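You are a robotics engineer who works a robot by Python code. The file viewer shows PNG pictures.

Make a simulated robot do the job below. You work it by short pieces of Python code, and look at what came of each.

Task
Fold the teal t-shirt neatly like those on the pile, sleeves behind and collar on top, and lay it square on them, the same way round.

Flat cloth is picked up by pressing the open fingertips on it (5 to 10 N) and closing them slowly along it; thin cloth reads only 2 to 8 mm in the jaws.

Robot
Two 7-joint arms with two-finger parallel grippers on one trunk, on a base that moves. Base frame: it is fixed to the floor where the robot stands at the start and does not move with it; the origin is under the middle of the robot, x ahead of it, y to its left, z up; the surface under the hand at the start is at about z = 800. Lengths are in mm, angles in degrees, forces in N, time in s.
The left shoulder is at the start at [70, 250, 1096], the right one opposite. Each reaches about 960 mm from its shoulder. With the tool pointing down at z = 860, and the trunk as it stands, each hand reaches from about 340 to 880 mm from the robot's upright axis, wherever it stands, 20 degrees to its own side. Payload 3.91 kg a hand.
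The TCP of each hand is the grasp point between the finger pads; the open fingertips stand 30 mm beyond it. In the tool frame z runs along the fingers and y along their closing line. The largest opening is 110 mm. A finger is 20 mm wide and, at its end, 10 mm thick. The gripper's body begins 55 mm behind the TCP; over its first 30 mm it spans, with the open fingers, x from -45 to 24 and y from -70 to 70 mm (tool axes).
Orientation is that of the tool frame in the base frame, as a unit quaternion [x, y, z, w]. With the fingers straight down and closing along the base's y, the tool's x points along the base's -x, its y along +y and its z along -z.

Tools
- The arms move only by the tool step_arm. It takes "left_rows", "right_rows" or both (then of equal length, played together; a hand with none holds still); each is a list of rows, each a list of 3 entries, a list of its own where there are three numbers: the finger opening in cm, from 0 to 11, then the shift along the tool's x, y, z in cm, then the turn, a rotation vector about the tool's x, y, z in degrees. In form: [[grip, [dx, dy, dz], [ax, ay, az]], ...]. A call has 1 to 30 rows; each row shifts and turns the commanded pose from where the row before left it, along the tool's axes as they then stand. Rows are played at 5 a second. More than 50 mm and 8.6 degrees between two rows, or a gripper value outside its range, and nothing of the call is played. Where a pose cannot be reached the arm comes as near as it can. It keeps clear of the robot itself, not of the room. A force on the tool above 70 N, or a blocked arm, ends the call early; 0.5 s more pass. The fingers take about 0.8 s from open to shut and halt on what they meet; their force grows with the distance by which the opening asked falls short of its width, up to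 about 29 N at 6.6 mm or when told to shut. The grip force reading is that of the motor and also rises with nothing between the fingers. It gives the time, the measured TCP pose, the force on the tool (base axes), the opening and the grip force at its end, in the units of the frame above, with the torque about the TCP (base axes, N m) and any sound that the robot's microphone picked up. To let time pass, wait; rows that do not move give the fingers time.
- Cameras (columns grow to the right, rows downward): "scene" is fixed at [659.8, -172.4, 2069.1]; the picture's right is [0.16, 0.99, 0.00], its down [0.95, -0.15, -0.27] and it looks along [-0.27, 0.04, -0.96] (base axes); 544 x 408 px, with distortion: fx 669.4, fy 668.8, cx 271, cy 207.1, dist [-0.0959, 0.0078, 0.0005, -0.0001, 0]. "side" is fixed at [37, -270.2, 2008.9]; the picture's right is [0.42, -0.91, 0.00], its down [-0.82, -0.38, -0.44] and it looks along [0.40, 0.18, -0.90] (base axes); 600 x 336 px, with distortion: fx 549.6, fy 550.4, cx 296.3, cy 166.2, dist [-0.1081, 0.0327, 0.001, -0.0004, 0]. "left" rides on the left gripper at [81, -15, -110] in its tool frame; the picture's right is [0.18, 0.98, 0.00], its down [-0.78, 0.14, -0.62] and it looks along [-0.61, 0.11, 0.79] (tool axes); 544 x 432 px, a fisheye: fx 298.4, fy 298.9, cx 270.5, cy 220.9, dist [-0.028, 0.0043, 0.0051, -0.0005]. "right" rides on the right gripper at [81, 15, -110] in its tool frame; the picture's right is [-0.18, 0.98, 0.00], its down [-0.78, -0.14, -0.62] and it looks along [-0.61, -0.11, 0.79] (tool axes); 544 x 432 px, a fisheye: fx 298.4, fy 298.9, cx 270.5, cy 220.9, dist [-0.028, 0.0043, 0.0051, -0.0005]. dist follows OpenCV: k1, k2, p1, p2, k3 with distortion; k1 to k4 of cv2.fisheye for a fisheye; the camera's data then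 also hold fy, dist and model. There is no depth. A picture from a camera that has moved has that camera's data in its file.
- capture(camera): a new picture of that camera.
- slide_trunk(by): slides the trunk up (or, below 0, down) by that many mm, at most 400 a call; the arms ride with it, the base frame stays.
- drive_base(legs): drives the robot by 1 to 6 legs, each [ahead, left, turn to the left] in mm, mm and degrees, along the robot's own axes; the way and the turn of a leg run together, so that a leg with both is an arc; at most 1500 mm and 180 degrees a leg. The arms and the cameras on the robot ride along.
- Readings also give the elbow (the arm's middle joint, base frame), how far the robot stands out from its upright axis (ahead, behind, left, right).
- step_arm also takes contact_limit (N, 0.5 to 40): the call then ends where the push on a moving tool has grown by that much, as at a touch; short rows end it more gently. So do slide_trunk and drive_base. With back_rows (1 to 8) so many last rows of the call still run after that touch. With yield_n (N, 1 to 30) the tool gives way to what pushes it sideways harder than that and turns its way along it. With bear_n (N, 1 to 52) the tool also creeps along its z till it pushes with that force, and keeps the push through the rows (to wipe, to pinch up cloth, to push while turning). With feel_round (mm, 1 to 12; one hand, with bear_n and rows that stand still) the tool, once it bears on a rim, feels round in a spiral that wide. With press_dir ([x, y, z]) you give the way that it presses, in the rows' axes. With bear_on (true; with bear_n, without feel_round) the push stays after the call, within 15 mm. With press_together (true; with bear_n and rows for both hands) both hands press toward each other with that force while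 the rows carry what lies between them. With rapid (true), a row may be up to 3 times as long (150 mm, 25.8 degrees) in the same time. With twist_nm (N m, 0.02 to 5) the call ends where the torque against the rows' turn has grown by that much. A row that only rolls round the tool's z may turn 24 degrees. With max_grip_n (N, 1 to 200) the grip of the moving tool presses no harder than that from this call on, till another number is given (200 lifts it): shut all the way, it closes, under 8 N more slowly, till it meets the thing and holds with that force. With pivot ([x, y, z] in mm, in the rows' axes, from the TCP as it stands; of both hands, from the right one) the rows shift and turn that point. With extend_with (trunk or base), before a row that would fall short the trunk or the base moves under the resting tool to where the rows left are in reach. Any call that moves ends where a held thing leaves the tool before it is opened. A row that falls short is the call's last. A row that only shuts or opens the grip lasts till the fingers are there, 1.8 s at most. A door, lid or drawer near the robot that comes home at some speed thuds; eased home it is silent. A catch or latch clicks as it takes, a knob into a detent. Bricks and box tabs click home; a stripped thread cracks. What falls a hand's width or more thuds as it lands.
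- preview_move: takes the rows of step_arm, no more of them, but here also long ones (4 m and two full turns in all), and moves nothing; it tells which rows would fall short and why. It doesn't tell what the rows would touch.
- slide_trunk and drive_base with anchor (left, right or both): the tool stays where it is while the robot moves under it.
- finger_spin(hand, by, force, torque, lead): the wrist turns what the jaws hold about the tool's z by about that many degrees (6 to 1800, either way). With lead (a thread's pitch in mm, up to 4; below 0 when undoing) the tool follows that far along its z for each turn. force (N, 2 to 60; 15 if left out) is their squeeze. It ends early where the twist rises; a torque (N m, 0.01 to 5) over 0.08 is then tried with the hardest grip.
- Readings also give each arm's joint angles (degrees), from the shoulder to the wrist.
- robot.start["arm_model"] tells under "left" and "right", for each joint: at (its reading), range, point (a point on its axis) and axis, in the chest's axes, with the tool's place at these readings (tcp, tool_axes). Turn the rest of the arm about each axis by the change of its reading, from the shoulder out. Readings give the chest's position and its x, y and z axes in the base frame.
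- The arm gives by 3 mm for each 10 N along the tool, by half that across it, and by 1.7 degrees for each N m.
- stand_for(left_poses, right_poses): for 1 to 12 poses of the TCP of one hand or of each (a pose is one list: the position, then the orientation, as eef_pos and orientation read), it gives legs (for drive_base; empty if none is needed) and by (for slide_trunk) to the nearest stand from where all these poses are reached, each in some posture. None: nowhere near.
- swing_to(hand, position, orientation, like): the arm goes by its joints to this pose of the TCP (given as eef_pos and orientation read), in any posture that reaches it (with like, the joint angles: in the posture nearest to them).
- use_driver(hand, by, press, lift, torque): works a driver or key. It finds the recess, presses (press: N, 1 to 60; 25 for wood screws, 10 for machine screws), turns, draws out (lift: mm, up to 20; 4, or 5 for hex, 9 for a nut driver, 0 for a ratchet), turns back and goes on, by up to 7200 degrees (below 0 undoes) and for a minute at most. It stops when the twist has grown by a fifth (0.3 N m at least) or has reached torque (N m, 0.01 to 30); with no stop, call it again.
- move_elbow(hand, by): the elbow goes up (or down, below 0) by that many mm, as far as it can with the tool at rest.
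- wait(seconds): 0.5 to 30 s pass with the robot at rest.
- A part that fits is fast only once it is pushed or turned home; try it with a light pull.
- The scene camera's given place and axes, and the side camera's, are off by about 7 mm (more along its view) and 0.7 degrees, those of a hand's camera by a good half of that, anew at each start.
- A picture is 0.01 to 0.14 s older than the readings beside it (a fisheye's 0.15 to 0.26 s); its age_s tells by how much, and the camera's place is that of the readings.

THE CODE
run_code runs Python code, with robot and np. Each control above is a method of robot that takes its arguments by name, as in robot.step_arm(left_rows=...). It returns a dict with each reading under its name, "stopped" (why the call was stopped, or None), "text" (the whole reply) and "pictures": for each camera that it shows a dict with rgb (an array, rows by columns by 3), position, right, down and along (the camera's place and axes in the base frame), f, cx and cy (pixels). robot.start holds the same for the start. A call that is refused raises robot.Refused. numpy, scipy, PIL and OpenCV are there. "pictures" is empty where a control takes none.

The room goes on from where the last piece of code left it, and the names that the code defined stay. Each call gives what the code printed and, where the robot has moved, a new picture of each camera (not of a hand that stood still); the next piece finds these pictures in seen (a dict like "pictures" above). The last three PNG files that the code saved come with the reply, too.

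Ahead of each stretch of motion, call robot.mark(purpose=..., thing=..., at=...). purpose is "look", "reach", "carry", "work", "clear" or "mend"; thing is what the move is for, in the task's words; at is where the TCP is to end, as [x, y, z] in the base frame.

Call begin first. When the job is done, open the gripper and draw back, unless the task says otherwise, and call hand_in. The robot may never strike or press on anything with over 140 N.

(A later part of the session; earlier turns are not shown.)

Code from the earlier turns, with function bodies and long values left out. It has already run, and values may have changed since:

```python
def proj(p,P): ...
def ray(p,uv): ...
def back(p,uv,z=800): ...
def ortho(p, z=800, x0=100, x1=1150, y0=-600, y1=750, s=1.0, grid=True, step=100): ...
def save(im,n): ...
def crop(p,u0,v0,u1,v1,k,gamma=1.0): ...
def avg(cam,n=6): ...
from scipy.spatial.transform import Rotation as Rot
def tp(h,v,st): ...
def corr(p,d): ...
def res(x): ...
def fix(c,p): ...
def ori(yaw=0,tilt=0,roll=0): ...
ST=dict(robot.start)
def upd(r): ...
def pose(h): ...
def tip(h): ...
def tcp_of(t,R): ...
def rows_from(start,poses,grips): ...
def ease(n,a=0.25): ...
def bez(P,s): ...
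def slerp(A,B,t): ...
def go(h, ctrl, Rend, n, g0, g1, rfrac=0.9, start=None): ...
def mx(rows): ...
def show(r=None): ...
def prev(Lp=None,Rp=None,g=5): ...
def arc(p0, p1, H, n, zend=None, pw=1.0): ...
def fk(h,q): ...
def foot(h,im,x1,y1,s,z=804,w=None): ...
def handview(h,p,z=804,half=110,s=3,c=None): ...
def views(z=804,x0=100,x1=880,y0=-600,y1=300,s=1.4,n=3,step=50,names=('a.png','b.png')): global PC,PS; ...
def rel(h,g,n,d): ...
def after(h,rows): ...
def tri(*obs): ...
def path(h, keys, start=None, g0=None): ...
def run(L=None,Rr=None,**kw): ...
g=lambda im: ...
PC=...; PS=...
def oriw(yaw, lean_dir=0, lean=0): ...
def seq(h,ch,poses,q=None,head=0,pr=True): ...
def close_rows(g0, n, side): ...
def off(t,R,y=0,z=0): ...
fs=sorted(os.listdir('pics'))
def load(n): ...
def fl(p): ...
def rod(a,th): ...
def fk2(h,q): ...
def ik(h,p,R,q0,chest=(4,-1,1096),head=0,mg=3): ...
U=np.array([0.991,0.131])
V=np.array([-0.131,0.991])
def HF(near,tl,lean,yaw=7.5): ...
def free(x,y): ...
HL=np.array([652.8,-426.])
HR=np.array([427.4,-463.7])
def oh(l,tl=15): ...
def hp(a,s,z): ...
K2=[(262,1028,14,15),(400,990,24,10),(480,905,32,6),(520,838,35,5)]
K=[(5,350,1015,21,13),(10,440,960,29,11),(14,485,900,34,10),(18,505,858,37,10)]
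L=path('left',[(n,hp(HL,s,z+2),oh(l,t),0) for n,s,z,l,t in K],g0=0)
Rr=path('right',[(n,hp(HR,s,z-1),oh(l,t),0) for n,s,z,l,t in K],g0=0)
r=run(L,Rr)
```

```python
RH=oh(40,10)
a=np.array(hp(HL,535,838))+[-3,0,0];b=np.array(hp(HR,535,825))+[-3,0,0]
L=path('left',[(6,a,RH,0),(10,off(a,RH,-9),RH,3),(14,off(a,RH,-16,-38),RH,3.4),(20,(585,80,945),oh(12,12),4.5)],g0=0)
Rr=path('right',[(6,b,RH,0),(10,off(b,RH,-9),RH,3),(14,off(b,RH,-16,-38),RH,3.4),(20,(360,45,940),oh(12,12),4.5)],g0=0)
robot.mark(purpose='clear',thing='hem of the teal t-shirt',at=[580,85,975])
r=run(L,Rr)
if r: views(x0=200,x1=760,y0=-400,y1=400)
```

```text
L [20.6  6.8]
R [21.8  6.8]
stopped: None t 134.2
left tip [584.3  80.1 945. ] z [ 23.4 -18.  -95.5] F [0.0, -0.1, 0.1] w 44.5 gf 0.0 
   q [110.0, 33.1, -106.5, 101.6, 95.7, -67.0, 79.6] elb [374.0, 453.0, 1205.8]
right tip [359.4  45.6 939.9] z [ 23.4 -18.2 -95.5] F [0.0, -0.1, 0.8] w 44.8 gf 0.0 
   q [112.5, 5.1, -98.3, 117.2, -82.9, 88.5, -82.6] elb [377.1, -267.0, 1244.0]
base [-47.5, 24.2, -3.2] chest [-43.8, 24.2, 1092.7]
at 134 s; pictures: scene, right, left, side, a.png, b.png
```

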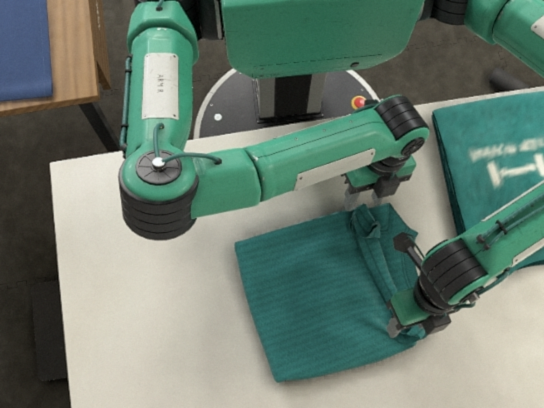

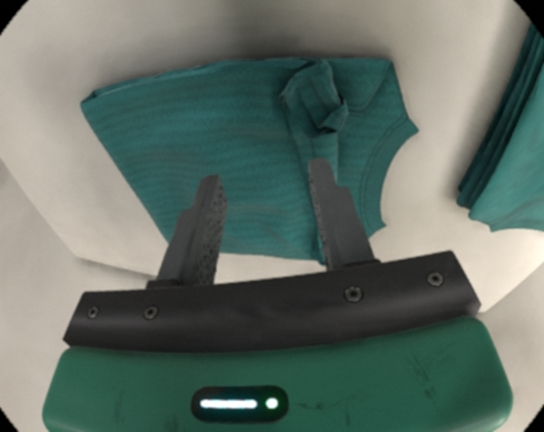

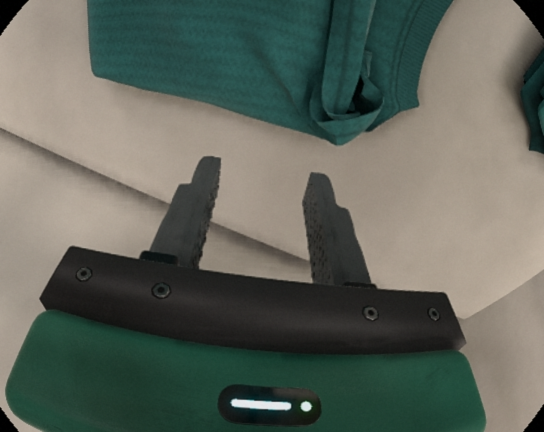

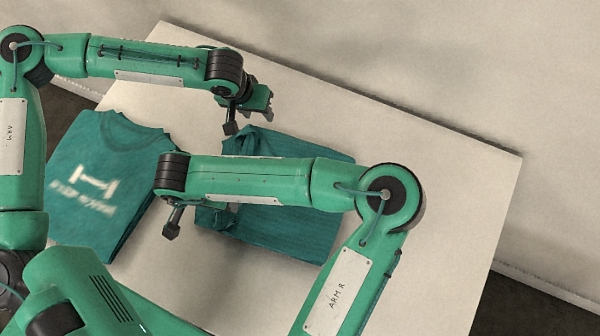

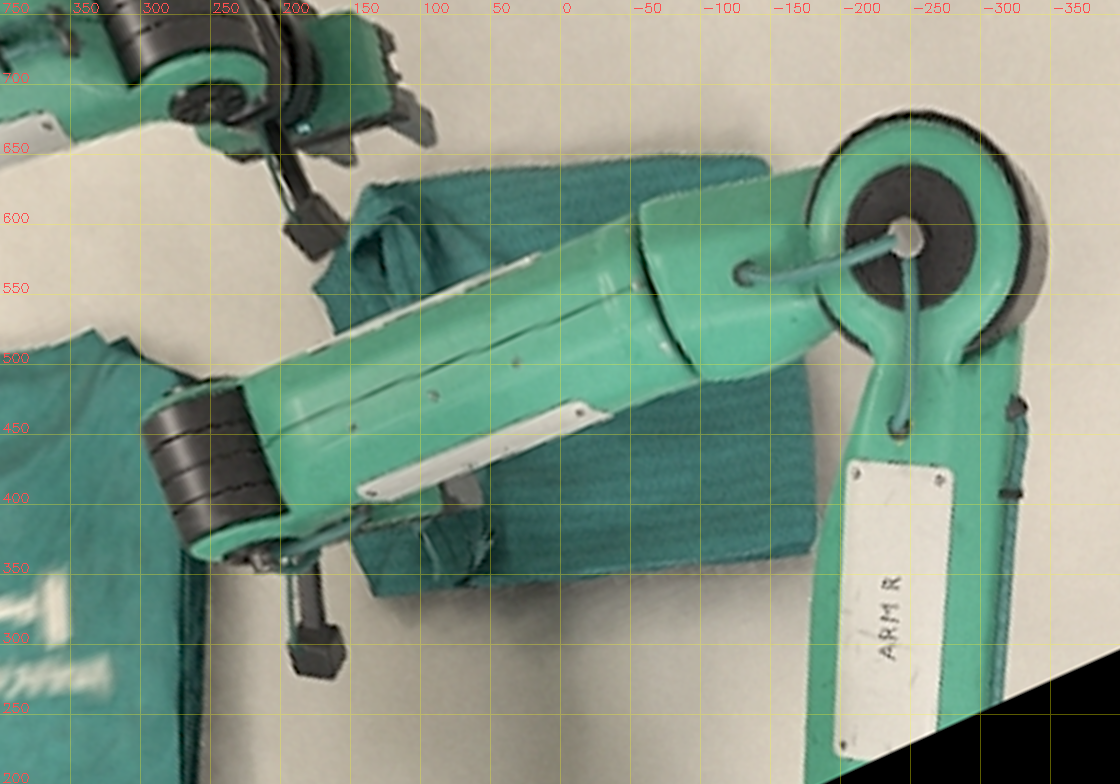

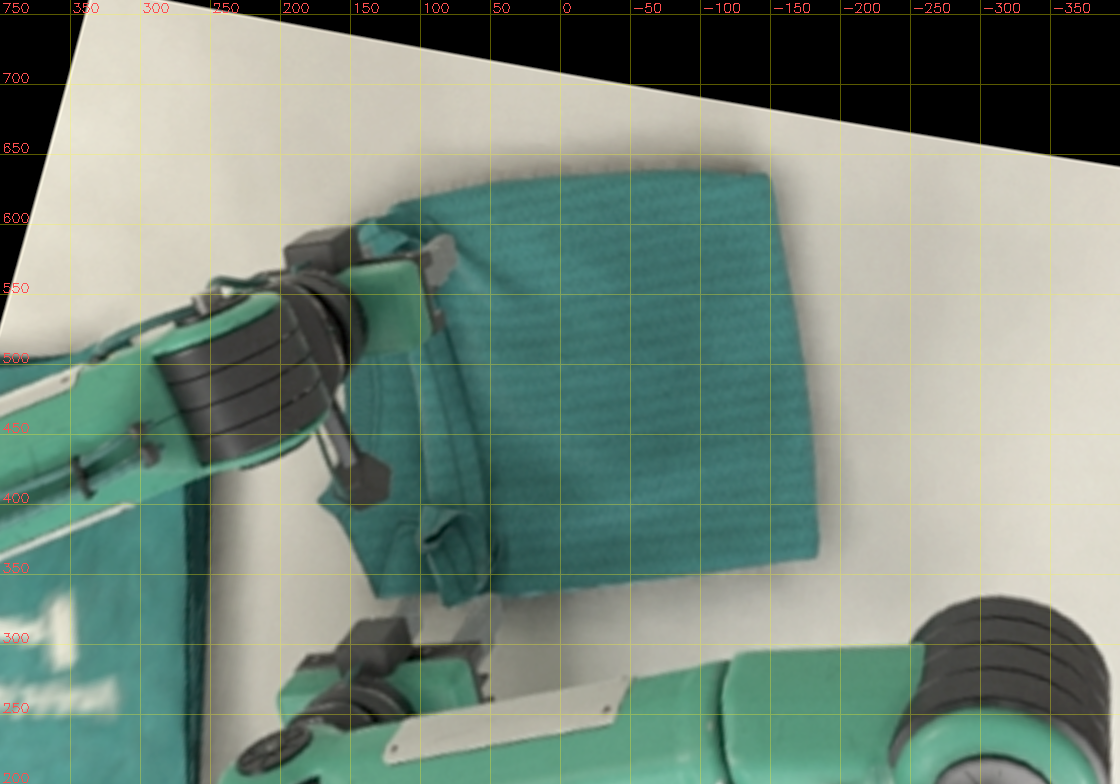

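```python
PL=avg('left',5);PR=avg('right',5)
save(crop(PR,70,40,430,280,3.6,0.6),'a.png')
save(crop(PL,80,0,460,160,3.4,0.6),'b.png')
save(crop(PC,225,190,440,390,5.5,0.7),'c.png')
```

```text
at 134 s; pictures: a.png, b.png, c.png
```

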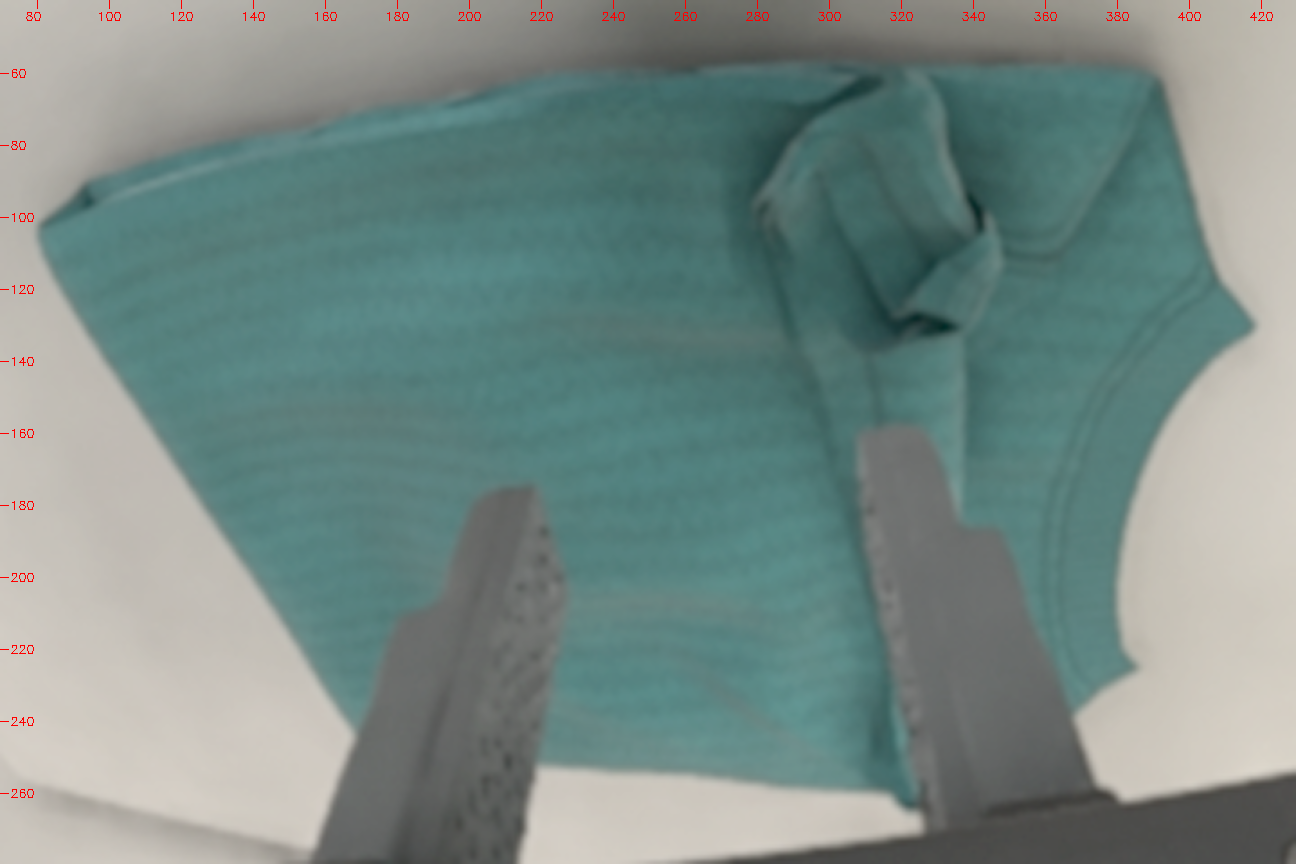

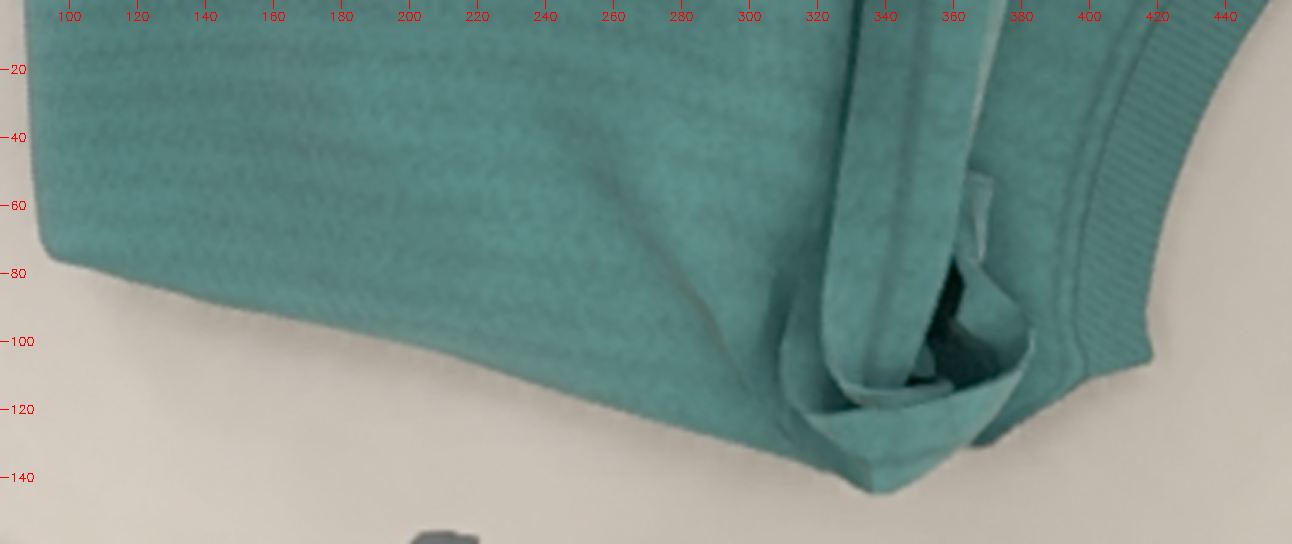

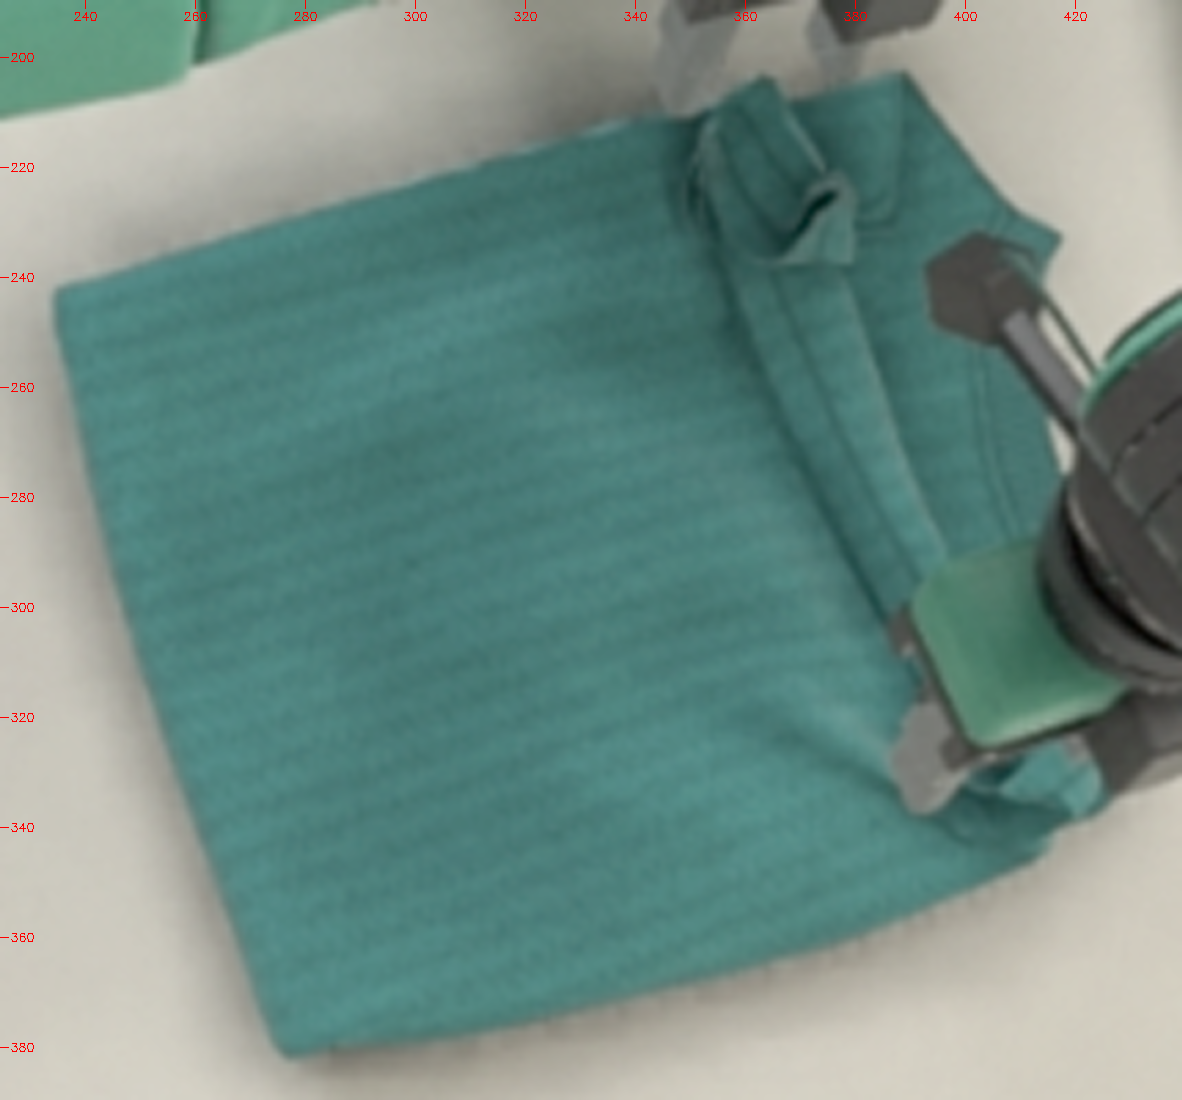

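```python
print('near fold corner',tri((PR,(80.5,103)),(PC,(234.5,243))))
print('near shoulder',tri((PR,(391,61)),(PC,(389,203))))
print('near collar',tri((PR,(418,130)),(PC,(417.5,233))))
print('hem near a',tri((PR,(325,60)),(PC,(364,203.5))))
print('hem near b',tri((PR,(343,101)),(PC,(377,221.5))))
print('hem near c',tri((PR,(319,128)),(PC,(367,236))))
print('far fold corner',tri((PL,(94,75)),(PC,(276.5,381))))
print('far hem top',tri((PL,(339,144)),(PC,(415,343))),tri((PL,(339,144)),(PS,(253,125))))
print('far collar',tri((PL,(418,105)),(PR,(385,225))))
# pile outline from the unobstructed side pictures
Pp=fix('side',load([f[:-5] for f in fs if f.endswith('_side.json')][-1]))
a=g(ortho(PS,834,120,560,200,580,2,step=20));b=g(ortho(PC,834,120,560,200,580,2,step=20))
save(np.hstack([a,b]),'a.png')
```

```text
near fold corner (array([ 365.2, -185.6,  830.5]), 5.2)
near shoulder (array([333.3, 129.8, 800.6]), 1.8)
near collar (array([402.6, 172.6, 798. ]), 2.2)
hem near a (array([331.9,  73.6, 826.9]), 3.5)
hem near b (array([370.8,  91.6, 821.7]), 3.9)
hem near c (array([397.4,  69. , 827.1]), 0.4)
far fold corner (array([ 634.9, -147.6,  829.8]), 0.3)
far hem top (array([611.7, 120.7, 831.3]), 5.5) (array([647.6, 138.3, 768.8]), 1.5)
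far collar (array([548.5, 171.8, 808. ]), 4.5)
at 134 s; pictures: a.png
```

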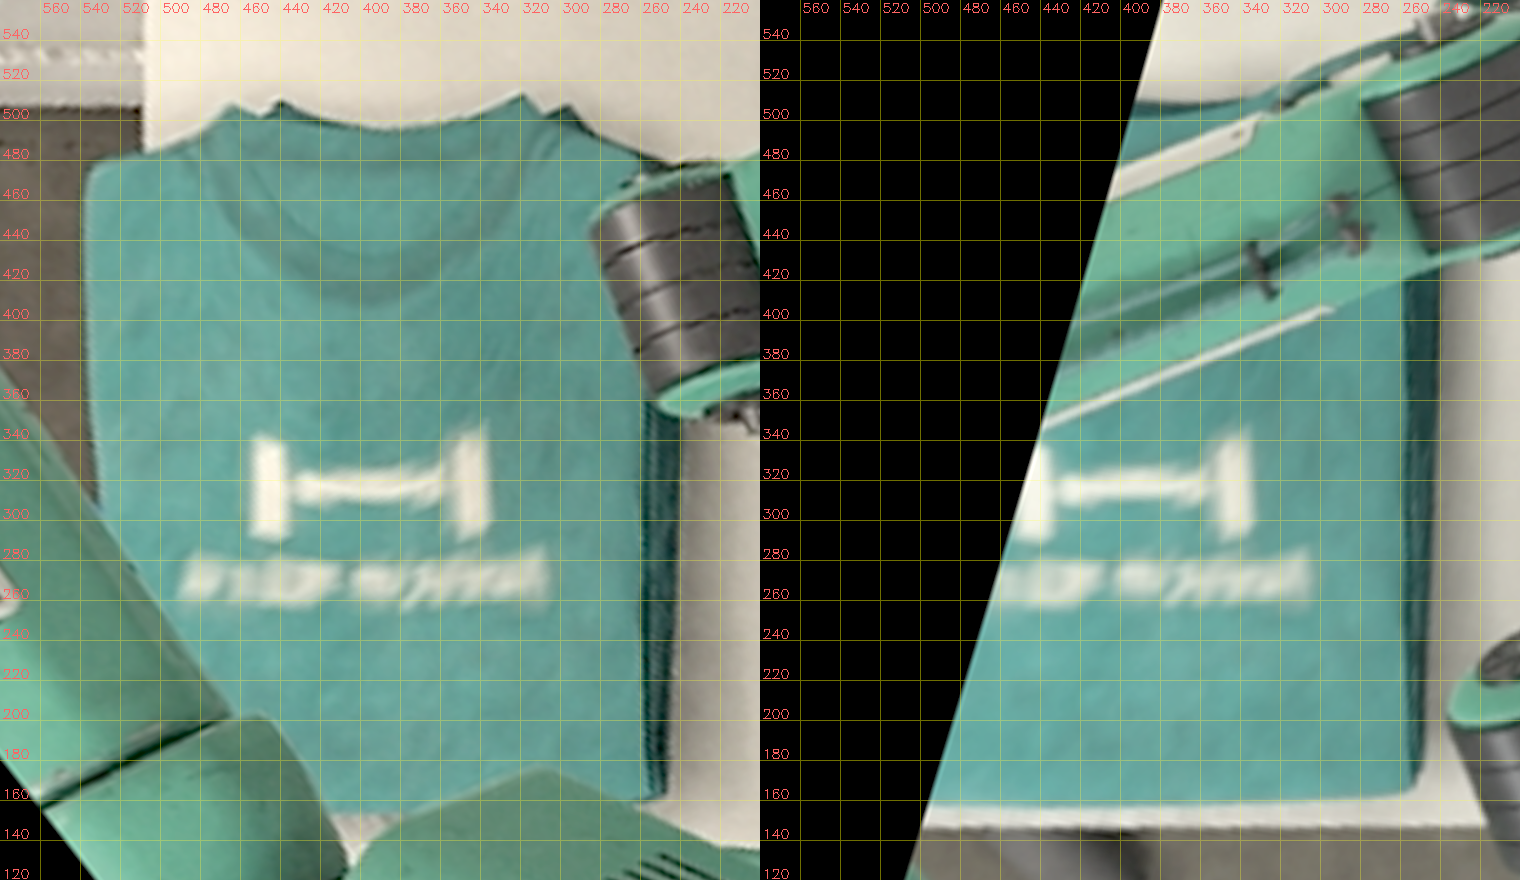

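```python
def TP(sg,flip,endlean=55):
    y0=7.5-(180 if flip else 0);y1=91.5-(180 if flip else 0)
    c0=np.array((497,-160.));pick=c0+sg*106*U
    A=[((*pick,805),ori(y0,0))]
    for t,c,z,l in[(0.15,(490,-90),960,5),(0.5,(520,0),1130,15),(1,(560,60),1215,30)]:
        a=np.radians(7.5+84*t);A.append(((c[0]+sg*106*np.cos(a),c[1]+sg*106*np.sin(a),z),oriw(y0+84*t,np.degrees(a)-90,l)))
    B=[((x,395+sg*106,z),oriw(y1,1.5,l)) for x,z,l in[(520,1210,30),(400,1080,38),(270,940,48),(180,855,endlean)]]
    return A,B
for flip in(False,True):
  print('flip',flip)
  for h,sg in(('left',1),('right',-1)):
    A,B=TP(sg,flip);q=np.array(ST[h+'_joint angles'])
    if flip:q[6]+=-180 if h=='left' else 180
    qa=seq(h,ST['chest position'],A,q,-3.2)[-1][0]
    for x,y,hd in[(-230,360,0),(-200,230,20)]:
        print('  base',x,y,hd);seq(h,np.array((x,y,1094)),B,qa,hd)
```

```text
flip False
  l [  93   -9 -109   53  104  -77   71] 0.2 elb [ 423.  168. 1106.] wr [ 602. -146. 1025.]
  l [ 107    9 -103   76  109  -80   87] 0.0 elb [ 420.  296. 1206.] wr [ 583.  -36. 1179.]
  l [ 122   28 -100   87  113  -83  110] 0.0 elb [ 351.  428. 1285.] wr [ 546.  118. 1342.]
  l [ 139   37 -106  100  103  -85  154] 0.0 elb [ 271.  482. 1340.] wr [ 447.  163. 1405.]
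  base -230 360 0
  l [ 127   21 -107   68  101  -80  136] 0.1 elb [ 141.  740. 1319.] wr [ 410.  498. 1400.]
  l [ 130   35 -115  111   83  -69  168] 0.1 elb [ 100.  825. 1306.] wr [ 265.  497. 1253.]
  l [  62   37  -63  141   31 -111  168] 1.7 elb [132. 838. 948.] wr [ 108.  496. 1088.]
  l [  15   17  -54  141  -31 -110  136] 57.0 elb [-54. 710. 722.] wr [ 34. 438. 958.]
  base -200 230 20
  l [ 122    8 -101   54  105  -77  118] 0.0 elb [  83.  641. 1302.] wr [ 410.  498. 1400.]
  l [ 124   28 -110  102   87  -59  149] 0.1 elb [   1.  755. 1292.] wr [ 265.  497. 1253.]
  l [ 90  44 -91 135  42 -77 169] 0.0 elb [ -32.  840. 1093.] wr [ 107.  497. 1087.]
  l [ 64  49 -90 141  13 -78 169] 44.6 elb [-86. 845. 972.] wr [ 45. 498. 970.]
  r [  99   45 -112  125  -94   73 -111] 0.0 elb [ 287. -513. 1133.] wr [ 392. -174. 1025.]
  r [ 113   37 -101  123  -75   87 -120] 0.0 elb [ 302. -467. 1222.] wr [ 384. -108. 1179.]
  r [ 124   25  -92  104  -71  102 -155] 0.0 elb [ 306. -398. 1300.] wr [ 408.  -44. 1343.]
  r [ 154   36 -123  105  -83   69 -169] 226.1 elb [ 223. -494. 1302.] wr [ 391. -181. 1407.]
  base -230 360 0
  r [ 167   21 -144   92  -83   31 -169] 294.5 elb [   3.  -96. 1394.] wr [ 253.  167. 1466.]
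  r [ 152    8 -144  113  -94   35 -169] 32.8 elb [  33.   65. 1440.] wr [ 239.  285. 1225.]
  r [ 144    3 -141  137 -129   52 -126] 0.0 elb [  84.  103. 1410.] wr [ 107.  285. 1087.]
  r [ 123  -13 -138  141 -134   84 -105] 27.0 elb [ 169.  214. 1293.] wr [ 13. 314. 972.]
  base -200 230 20
  r [ 160   37 -141   96  -83   71 -169] 227.4 elb [ 212. -180. 1320.] wr [ 369.  142. 1416.]
  r [ 144   26 -128  116  -90   67 -169] 4.8 elb [ 212.  -55. 1386.] wr [ 261.  286. 1250.]
  r [ 136    7 -130  139 -112   74 -122] 0.0 elb [ 226.   84. 1375.] wr [ 107.  285. 1087.]
  r [ 122  -17 -130  141 -113   91  -93] 2.0 elb [ 211.  254. 1283.] wr [ -0. 287. 980.]
flip True
  l [  93   -9 -109   53  104  -77 -109] 0.2 elb [ 423.  168. 1106.] wr [ 602. -146. 1025.]
  l [ 107    9 -103   76  109  -80  -93] 0.0 elb [ 420.  296. 1206.] wr [ 583.  -36. 1179.]
  l [ 122   28 -100   87  113  -83  -70] 0.0 elb [ 351.  428. 1285.] wr [ 545.  118. 1342.]
  l [ 139   37 -106  100  103  -85  -26] 0.0 elb [ 271.  482. 1340.] wr [ 447.  163. 1405.]
  base -230 360 0
  l [ 127   21 -107   68  101  -80  -44] 0.1 elb [ 141.  740. 1319.] wr [ 410.  498. 1400.]
  l [ 130   35 -115  111   83  -69  -12] 0.1 elb [ 100.  825. 1306.] wr [ 265.  497. 1253.]
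  l [ 122   34 -124  141   48  -77   28] 1.8 elb [ 132.  820. 1265.] wr [ 108.  496. 1088.]
  l [ 103   11 -132  141   37 -104   55] 56.9 elb [ 224.  672. 1174.] wr [ 34. 438. 958.]
  base -200 230 20
  l [ 122    8 -101   54  105  -77  -62] 0.0 elb [  82.  641. 1302.] wr [ 410.  498. 1400.]
  l [ 124   28 -110  102   87  -59  -30] 0.1 elb [   1.  755. 1292.] wr [ 265.  497. 1253.]
  l [ 117   38 -120  135   43  -61    7] 0.0 elb [ -28.  810. 1232.] wr [ 107.  497. 1087.]
  l [  90   44 -118  141   13  -73    9] 44.6 elb [ -33.  841. 1088.] wr [ 45. 498. 970.]
  r [  99   45 -112  125  -94   73   69] 0.0 elb [ 287. -513. 1133.] wr [ 392. -174. 1025.]
  r [ 113   37 -101  123  -75   87   60] 0.0 elb [ 302. -467. 1222.] wr [ 384. -108. 1179.]
  r [124  25 -92 104 -71 102  25] 0.0 elb [ 306. -398. 1300.] wr [ 408.  -44. 1342.]
  r [123  22 -86  90 -86  93 -26] 0.0 elb [ 317. -377. 1300.] wr [ 453.  -49. 1405.]
  base -230 360 0
  r [118  16 -90  64 -91  88 -43] 0.0 elb [ 181.   22. 1277.] wr [ 410.  286. 1400.]
  r [ 114   30  -95  107 -105   82  -12] 0.0 elb [ 162.  -70. 1241.] wr [ 265.  285. 1253.]
  r [ 106   29 -106  137 -133   89   21] 0.0 elb [ 184.  -63. 1189.] wr [ 107.  285. 1087.]
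  r [  91   13 -118  141 -150  112   41] 27.0 elb [ 230.   39. 1093.] wr [ 13. 314. 972.]
  base -200 230 20
  r [122  30 -93  80 -93  96 -24] 0.2 elb [ 294.  -46. 1284.] wr [ 410.  286. 1400.]
  r [ 118   36  -97  116 -103   93    6] 0.0 elb [ 300.  -83. 1253.] wr [ 265.  285. 1253.]
  r [ 109   22 -108  139 -121  103   44] 0.0 elb [ 330.   17. 1213.] wr [ 107.  285. 1087.]
  r [ 104   -4 -123  141 -122  112   76] 2.0 elb [ 298.  193. 1179.] wr [ -0. 287. 980.]
at 134 s; pictures: none, as the robot has not moved
```

```python
def LAY(sg,endlean): return [((x,395+sg*111,z),oriw(-88.5,1.5,l)) for x,z,l in[(525,1200,42),(400,1075,48),(270,935,(48+endlean)/2+3),(178,853,endlean)]]
out=[]
for x in(-280,-320,-360):
  for y,hd in((390,0),(330,0),(330,8),(260,15),(200,20)):
    for el in(55,68):
        ch=np.array((x,y,1094))
        a=seq('left',ch,LAY(1,el),np.array([127,21,-107,68,101,-80,-44.]),hd,False);b=seq('right',ch,LAY(-1,el),np.array([118,16,-90,64,-91,88,-43.]),hd,False)
        print(x,y,hd,el,[round(o[1]) for o in a],[round(o[1]) for o in b],'L',np.round(a[0][0][3]),np.round(a[-1][0]).astype(int),'R',np.round(b[0][0][3]),np.round(b[-1][0]).astype(int))
```

```text
-280 390 0 55 [0, 0, 0, 15] [0, 0, 0, 16] L 67.0 [ 105   19 -131  141   30  -95   46] R 67.0 [  86   30 -114  141 -161  102   25]
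-280 390 0 68 [0, 0, 0, 11] [0, 0, 0, 12] L 67.0 [ 100   12 -138  141   16 -111   54] R 67.0 [ 107    4 -144  141 -161  106   63]
-280 330 0 55 [0, 0, 0, 39] [0, 0, 0, 0] L 70.0 [ 101   32 -130  141   23  -93   35] R 62.0 [  95   17 -118  138 -153  102   36]
-280 330 0 68 [0, 0, 0, 33] [0, 0, 0, 0] L 70.0 [  98   23 -143  141    4 -110   49] R 62.0 [  98    6 -131  138 -161  110   50]
-280 330 8 55 [0, 0, 0, 9] [0, 0, 0, 12] L 60.0 [ 104   27 -130  141   21  -86   35] R 72.0 [  89   24 -115  141 -154  110   36]
-280 330 8 68 [0, 0, 0, 8] [0, 0, 0, 6] L 60.0 [  99   22 -137  141    3 -100   41] R 72.0 [ 104    3 -139  141 -151  112   66]
-280 260 15 55 [0, 0, 0, 0] [0, 0, 0, 0] L 51.0 [ 103   38 -129  140   14  -75   23] R 73.0 [  94   17 -118  139 -144  112   48]
-280 260 15 68 [0, 0, 0, 0] [0, 0, 0, 0] L 51.0 [  95   37 -132  140   -7  -84   27] R 73.0 [ 108   -4 -138  138 -138  110   75]
-280 200 20 55 [0, 0, 0, 0] [0, 0, 0, 0] L 42.0 [ 100   45 -125  136   13  -63   12] R 72.0 [  96   12 -117  134 -137  112   52]
-280 200 20 68 [0, 0, 0, 0] [0, 0, 0, 0] L 42.0 [  91   47 -125  137  -10  -69   18] R 72.0 [ 106   -4 -133  133 -133  112   72]
-320 390 0 55 [0, 0, 0, 0] [0, 0, 0, 0] L 55.0 [ 107   23 -132  139   27  -89   42] R 55.0 [  92   32 -117  139 -160   93   25]
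-320 390 0 68 [0, 0, 0, 0] [0, 0, 0, 6] L 55.0 [ 102   19 -136  138   13 -103   47] R 55.0 [ 111    8 -144  138 -161   97   60]
-320 330 0 55 [0, 0, 0, 7] [0, 0, 0, 0] L 59.0 [ 104   37 -132  141   19  -86   32] R 50.0 [  95   20 -117  134 -154   96   31]
-320 330 0 68 [0, 0, 0, 6] [0, 0, 0, 0] L 59.0 [  98   33 -137  141    1  -99   38] R 50.0 [ 102    8 -132  134 -161  102   49]
-320 330 8 55 [0, 0, 0, 0] [0, 0, 0, 0] L 46.0 [ 106   28 -130  137   21  -80   33] R 62.0 [  93   28 -118  139 -155  101   33]
-320 330 8 68 [0, 0, 0, 0] [0, 0, 0, 0] L 46.0 [ 100   26 -134  137    3  -93   37] R 62.0 [ 101   15 -135  138 -161  108   52]
-320 260 15 55 [0, 0, 0, 0] [0, 0, 0, 0] L 33.0 [ 103   36 -127  134   17  -70   21] R 64.0 [  95   22 -118  136 -147  106   41]
-320 260 15 68 [0, 0, 0, 0] [0, 0, 0, 0] L 33.0 [  96   36 -129  134   -4  -79   26] R 64.0 [ 101   10 -132  135 -151  112   57]
-320 200 20 55 [0, 0, 0, 0] [0, 0, 0, 0] L 6.0 [  98   43 -120  130   17  -61    8] R 63.0 [  96   17 -117  131 -141  107   46]
-320 200 20 68 [0, 0, 0, 0] [0, 0, 0, 0] L 6.0 [  89   45 -120  131   -6  -66   15] R 63.0 [ 102    5 -131  130 -143  112   61]
-360 390 0 55 [0, 0, 0, 0] [0, 0, 0, 0] L 40.0 [ 108   25 -131  133   27  -83   38] R 40.0 [  92   34 -115  133 -159   87   21]
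-360 390 0 68 [0, 0, 0, 0] [0, 0, 0, 8] L 40.0 [ 103   21 -135  133   12  -96   44] R 40.0 [ 112   10 -144  133 -161   90   57]
-360 330 0 55 [0, 0, 0, 0] [0, 0, 0, 0] L 44.0 [ 106   38 -131  137   20  -80   30] R 33.0 [  95   22 -116  129 -154   90   27]
-360 330 0 68 [0, 0, 0, 0] [0, 0, 0, 0] L 44.0 [ 100   36 -135  137    2  -91   35] R 33.0 [ 105    9 -134  129 -161   95   48]
-360 330 8 55 [0, 0, 0, 0] [0, 0, 0, 0] L 24.0 [ 106   28 -130  131   22  -75   30] R 49.0 [  94   31 -117  134 -155   95   29]
-360 330 8 68 [0, 0, 0, 0] [0, 0, 0, 0] L 24.0 [ 101   26 -133  132    5  -86   36] R 49.0 [ 105   16 -138  134 -161  100   52]
-360 260 15 55 [89, 127, 249, 316] [0, 0, 0, 0] L 5.0 [  87  -20 -144    5  130  -92  -72] R 52.0 [  95   26 -117  132 -149  100   36]
-360 260 15 68 [89, 127, 265, 348] [0, 0, 0, 0] L 5.0 [  86  -20 -144    5  126  -85  -67] R 52.0 [  94   20 -125  131 -161  110   42]
-360 200 20 55 [31, 115, 235, 303] [0, 0, 0, 0] L 5.0 [  88  -20 -144    5  130  -89  -78] R 51.0 [  96   21 -117  128 -144  102   40]
-360 200 20 68 [31, 115, 252, 335] [0, 0, 0, 0] L 5.0 [  86  -20 -144    5  127  -81  -73] R 51.0 [  94   16 -123  127 -155  112   45]
at 134 s; pictures: none, as the robot has not moved
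```

```python
robot.mark(purpose='reach',thing='fold edge of the folded teal t-shirt',at=[604,-140,880])
def reach_roll(h,end,y0,tl0):
    p0=tip(h);K=[]
    for n,t,z in[(2,0.04,943),(8,0.27,940),(14,0.51,930),(20,0.75,905),(26,0.97,858),(28,1,850)]:
        q=p0+(np.array((*end,0))-p0)*min(1,t*1.08);K.append((n,(q[0],q[1],z),Rot.from_rotvec(np.r_[U,0]*np.radians(-12*(1-t)))*Rot.from_rotvec(np.r_[V,0]*np.radians(-12*(1-t)))*ori(7.5-180*t,0),4.2))
    return path(h,K)
L=reach_roll('left',(604,-139.5),7.5,12);Rr=reach_roll('right',(384,-168.5),7.5,12)
r=run(L,Rr)
if r:
    PL=avg('left',4);PR=avg('right',4)
    save(g(np.hstack([handview('left',PL,818,80,4),handview('right',PR,815,80,4)])),'a.png')
```

```text
L [12.9  7.8]
R [12.7  7.8]
stopped: None t 140.9
left tip [ 605.2 -139.3  850.2] z [  -0.6   -0.  -100. ] F [0.0, -0.2, 0.4] w 41.4 gf 0.1 
   q [93.1, -5.7, -99.7, 56.6, 98.2, -83.3, -107.4] elb [427.0, 187.0, 1113.0]
right tip [ 384.5 -168.5  849.2] z [  -0.2    0.4 -100. ] F [0.2, 0.0, 0.0] w 41.7 gf 0.1 
   q [109.3, 43.0, -116.1, 127.2, -86.3, 71.5, 69.4] elb [282.9, -506.1, 1186.8]
base [-47.5, 24.2, -3.2] chest [-43.8, 22.0, 1094.3]
at 141 s; pictures: scene, right, left, side, a.png
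```

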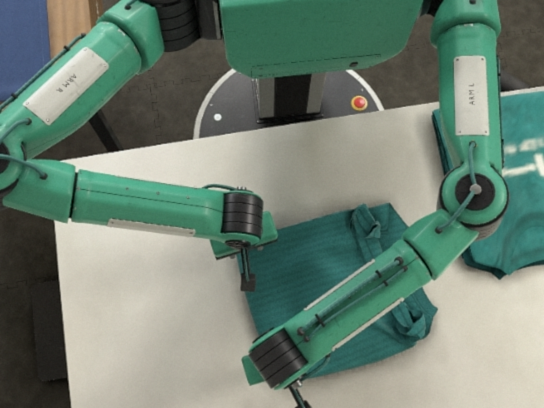

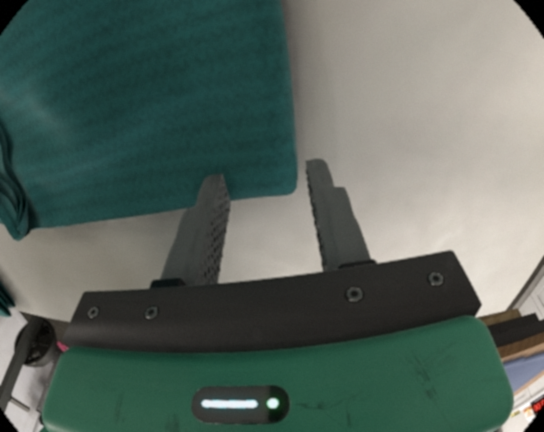

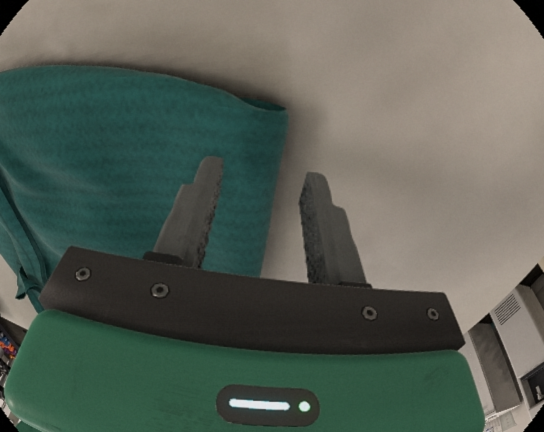

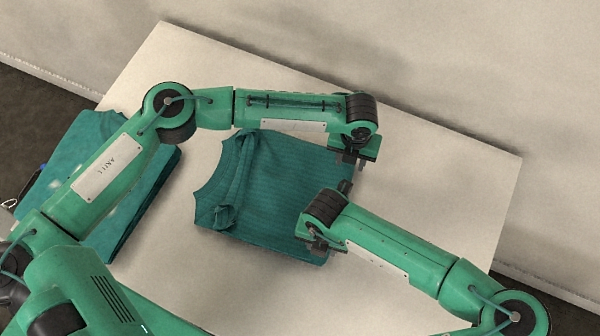

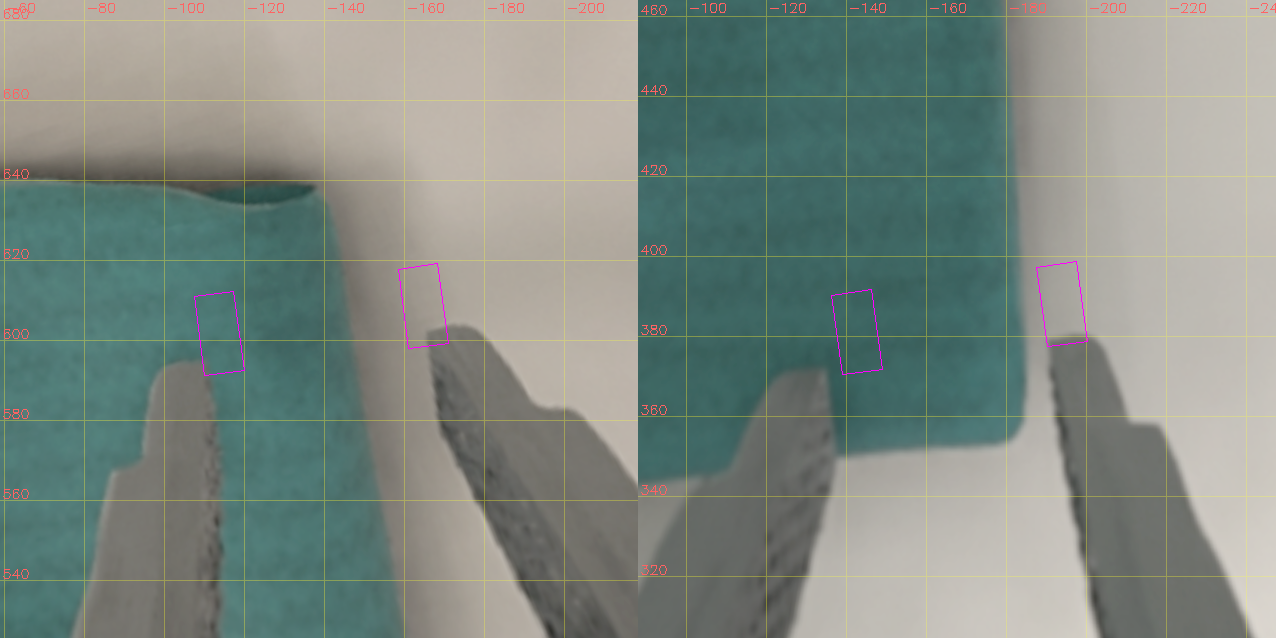

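```python
L=[[4.2,[0.1,-0.35,1.0],[0,0,0]],[4.2,[0.1,-0.3,1.2],[0,0,0]],[4.2,[0,0,0.9],[0,0,0]]]+[[4.2,[0,0,0],[0,0,0]]]*6
Rr=[[4.2,[0,0,1.1],[0,0,0]],[4.2,[0,0,1.3],[0,0,0]],[4.2,[0,0,1.0],[0,0,0]]]+[[4.2,[0,0,0],[0,0,0]]]*6
r=robot.step_arm(left_rows=L,right_rows=Rr,bear_n=4);show(r);print(r['left_ft_torque'],r['right_ft_torque'])
```

```text
stopped: None t 143.2
left tip [ 605.4 -132.9  811.2] z [  -0.6    0.2 -100. ] F [0.3, 0.0, 2.4] w 41.4 gf 0.1 
   q [89.8, -5.2, -100.6, 56.8, 95.8, -81.0, -107.5] elb [429.0, 191.2, 1090.0]
right tip [ 384.4 -168.   807. ] z [  -0.2    0.4 -100. ] F [0.0, -0.4, 2.7] w 41.7 gf 0.0 
   q [104.6, 42.0, -118.3, 126.3, -92.1, 68.7, 70.9] elb [293.9, -502.0, 1163.1]
base [-47.5, 24.2, -3.2] chest [-44.3, 21.9, 1094.4]
[0.07, 0.02, 0.01] [0.02, 0.04, 0.01]
at 143 s; pictures: scene, right, left, side
```

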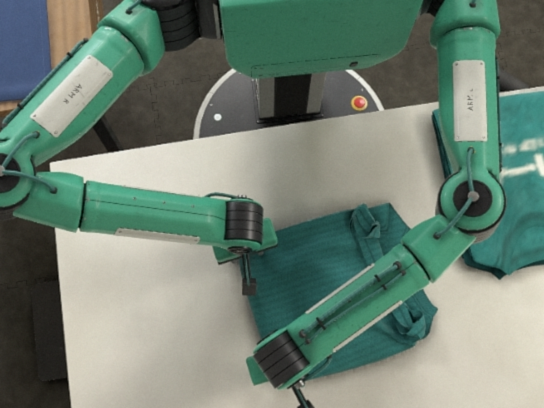

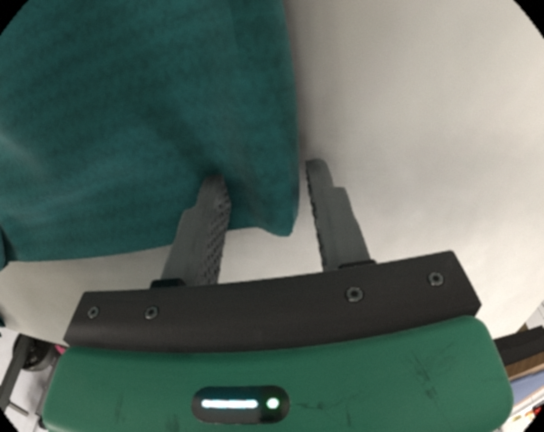

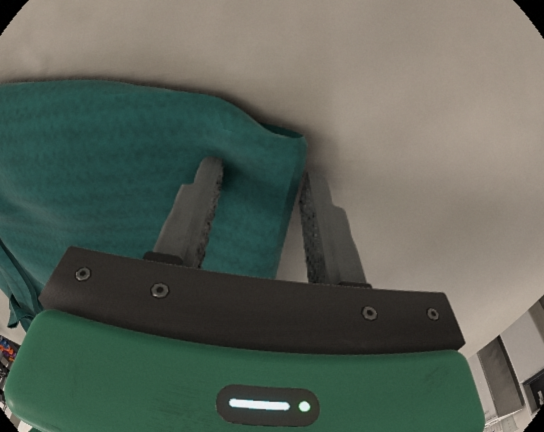

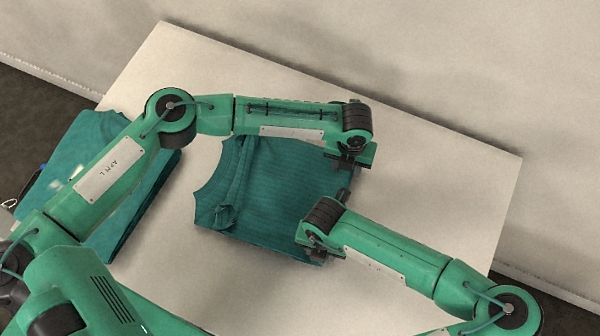

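```python
rows=[[4.2,[0,0.175,0.17],[3.4,0,0]]]*2+close_rows(4.2,7,-1)+[[0,[0,0,0],[0,0,0]]]
r=robot.step_arm(left_rows=rows,right_rows=rows,bear_n=5);show(r)
PL=avg('left',4);PR=avg('right',4)
save(np.hstack([crop(PL,150,60,370,290,3,0.6),crop(PR,150,60,370,290,3,0.6)]),'a.png')
```

```text
stopped: None t 146.1
left tip [ 603.1 -115.2  810.9] z [ -1.2  12.1 -99.3] F [-0.4, -1.8, 4.7] w 7.3 gf 19.9 
   q [90.3, -6.7, -102.2, 55.0, 94.8, -86.6, -107.9] elb [426.0, 180.1, 1093.1]
right tip [ 382.  -150.   806.5] z [ -1.8  11.9 -99.3] F [0.1, -1.3, 5.2] w 8.7 gf 28.0 
   q [102.3, 43.9, -116.0, 126.2, -90.6, 64.4, 69.1] elb [287.1, -510.9, 1150.0]
base [-47.5, 24.2, -3.2] chest [-44.5, 21.9, 1094.6]
at 148 s; pictures: scene, right, left, side, a.png
```

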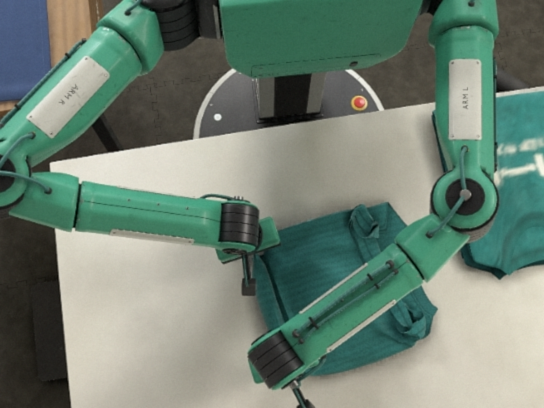

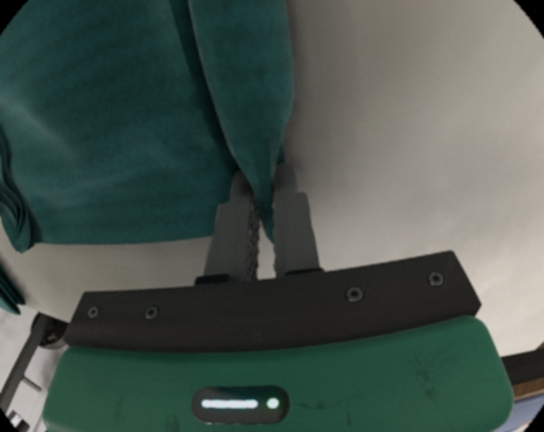

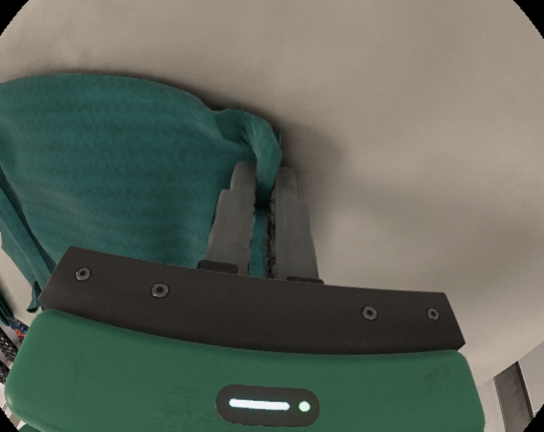

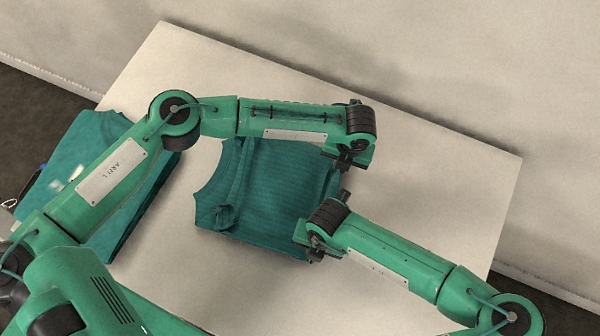

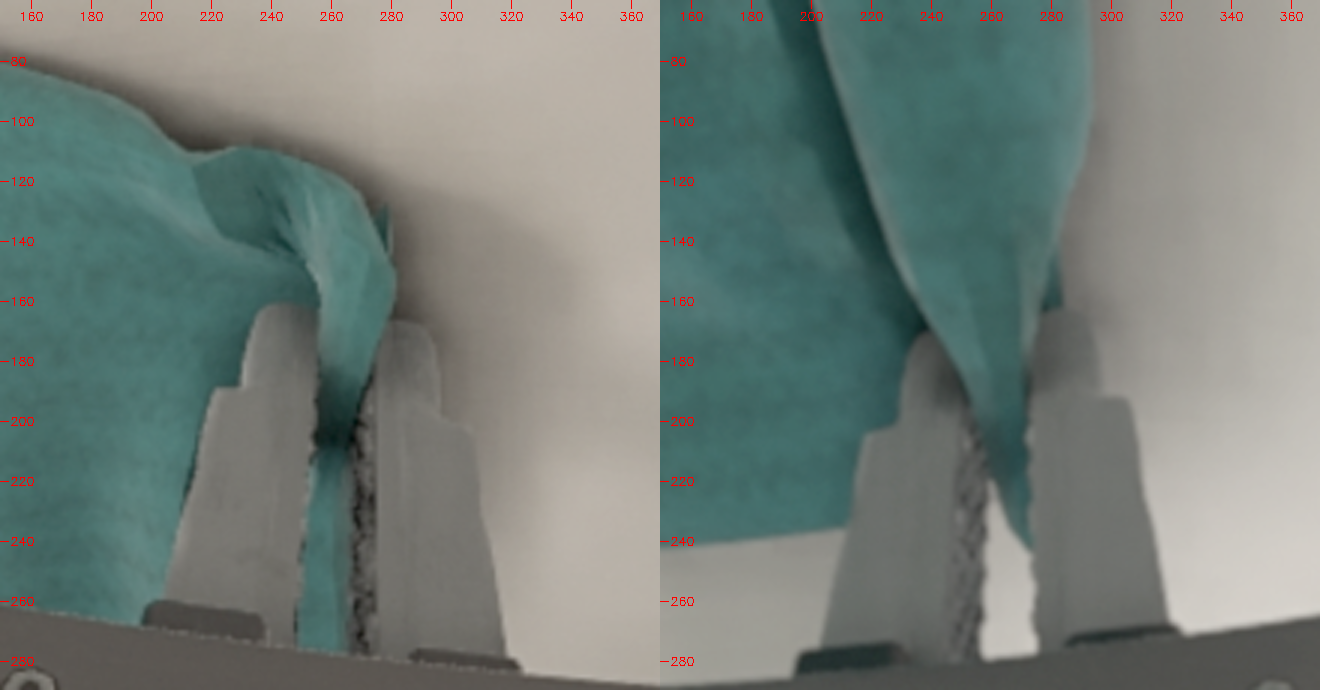

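```python
HS=111.9
def pair(c,z,ang,lean,sg):
    a=np.radians(ang);return (c[0]+sg*HS*np.cos(a),c[1]+sg*HS*np.sin(a),z+2*sg),oriw(ang-180,ang-90,lean)
robot.mark(purpose='carry',thing='folded teal t-shirt to the pile',at=[165,395,865])
K=[(4,(490,-120),865,8.5,-7),(9,(483,-65),1000,9,0),(14,(492,-5),1125,18,10),(20,(585,-15),1198,48,22),(27,(690,-55),1210,77,30)]
L=path('left',[(n,*pair(c,z,a,l,1),0) for n,c,z,a,l in K],g0=0)
Rr=path('right',[(n,*pair(c,z,a,l,-1),0) for n,c,z,a,l in K],g0=0)
r=run(L,Rr)
if r:
    PS=fix('side',avg('side',4));PL=avg('left',3);PR=avg('right',3)
    save(crop(PS,180,0,480,220,4,0.7),'a.png')
```

```text
L [33.2  6.2]
R [32.7  6.2]
stopped: None t 155.4
left tip [ 716.    55.8 1208.8] z [ 48.2 -11.2 -86.9] F [-0.2, -0.2, -0.3] w 7.0 gf 18.6 
   q [119.0, 17.5, -91.5, 64.4, 93.5, -84.7, -51.6] elb [380.1, 351.1, 1280.9]
right tip [ 662.5 -163.5 1208.3] z [ 49.1 -10.6 -86.5] F [0.3, -0.6, 0.4] w 7.6 gf 24.5 
   q [125.6, 25.1, -99.4, 76.7, -86.3, 87.8, -30.5] elb [301.0, -399.1, 1307.0]
base [-47.5, 24.2, -3.2] chest [-43.3, 23.0, 1093.2]
at 156 s; pictures: scene, right, left, side, a.png
```

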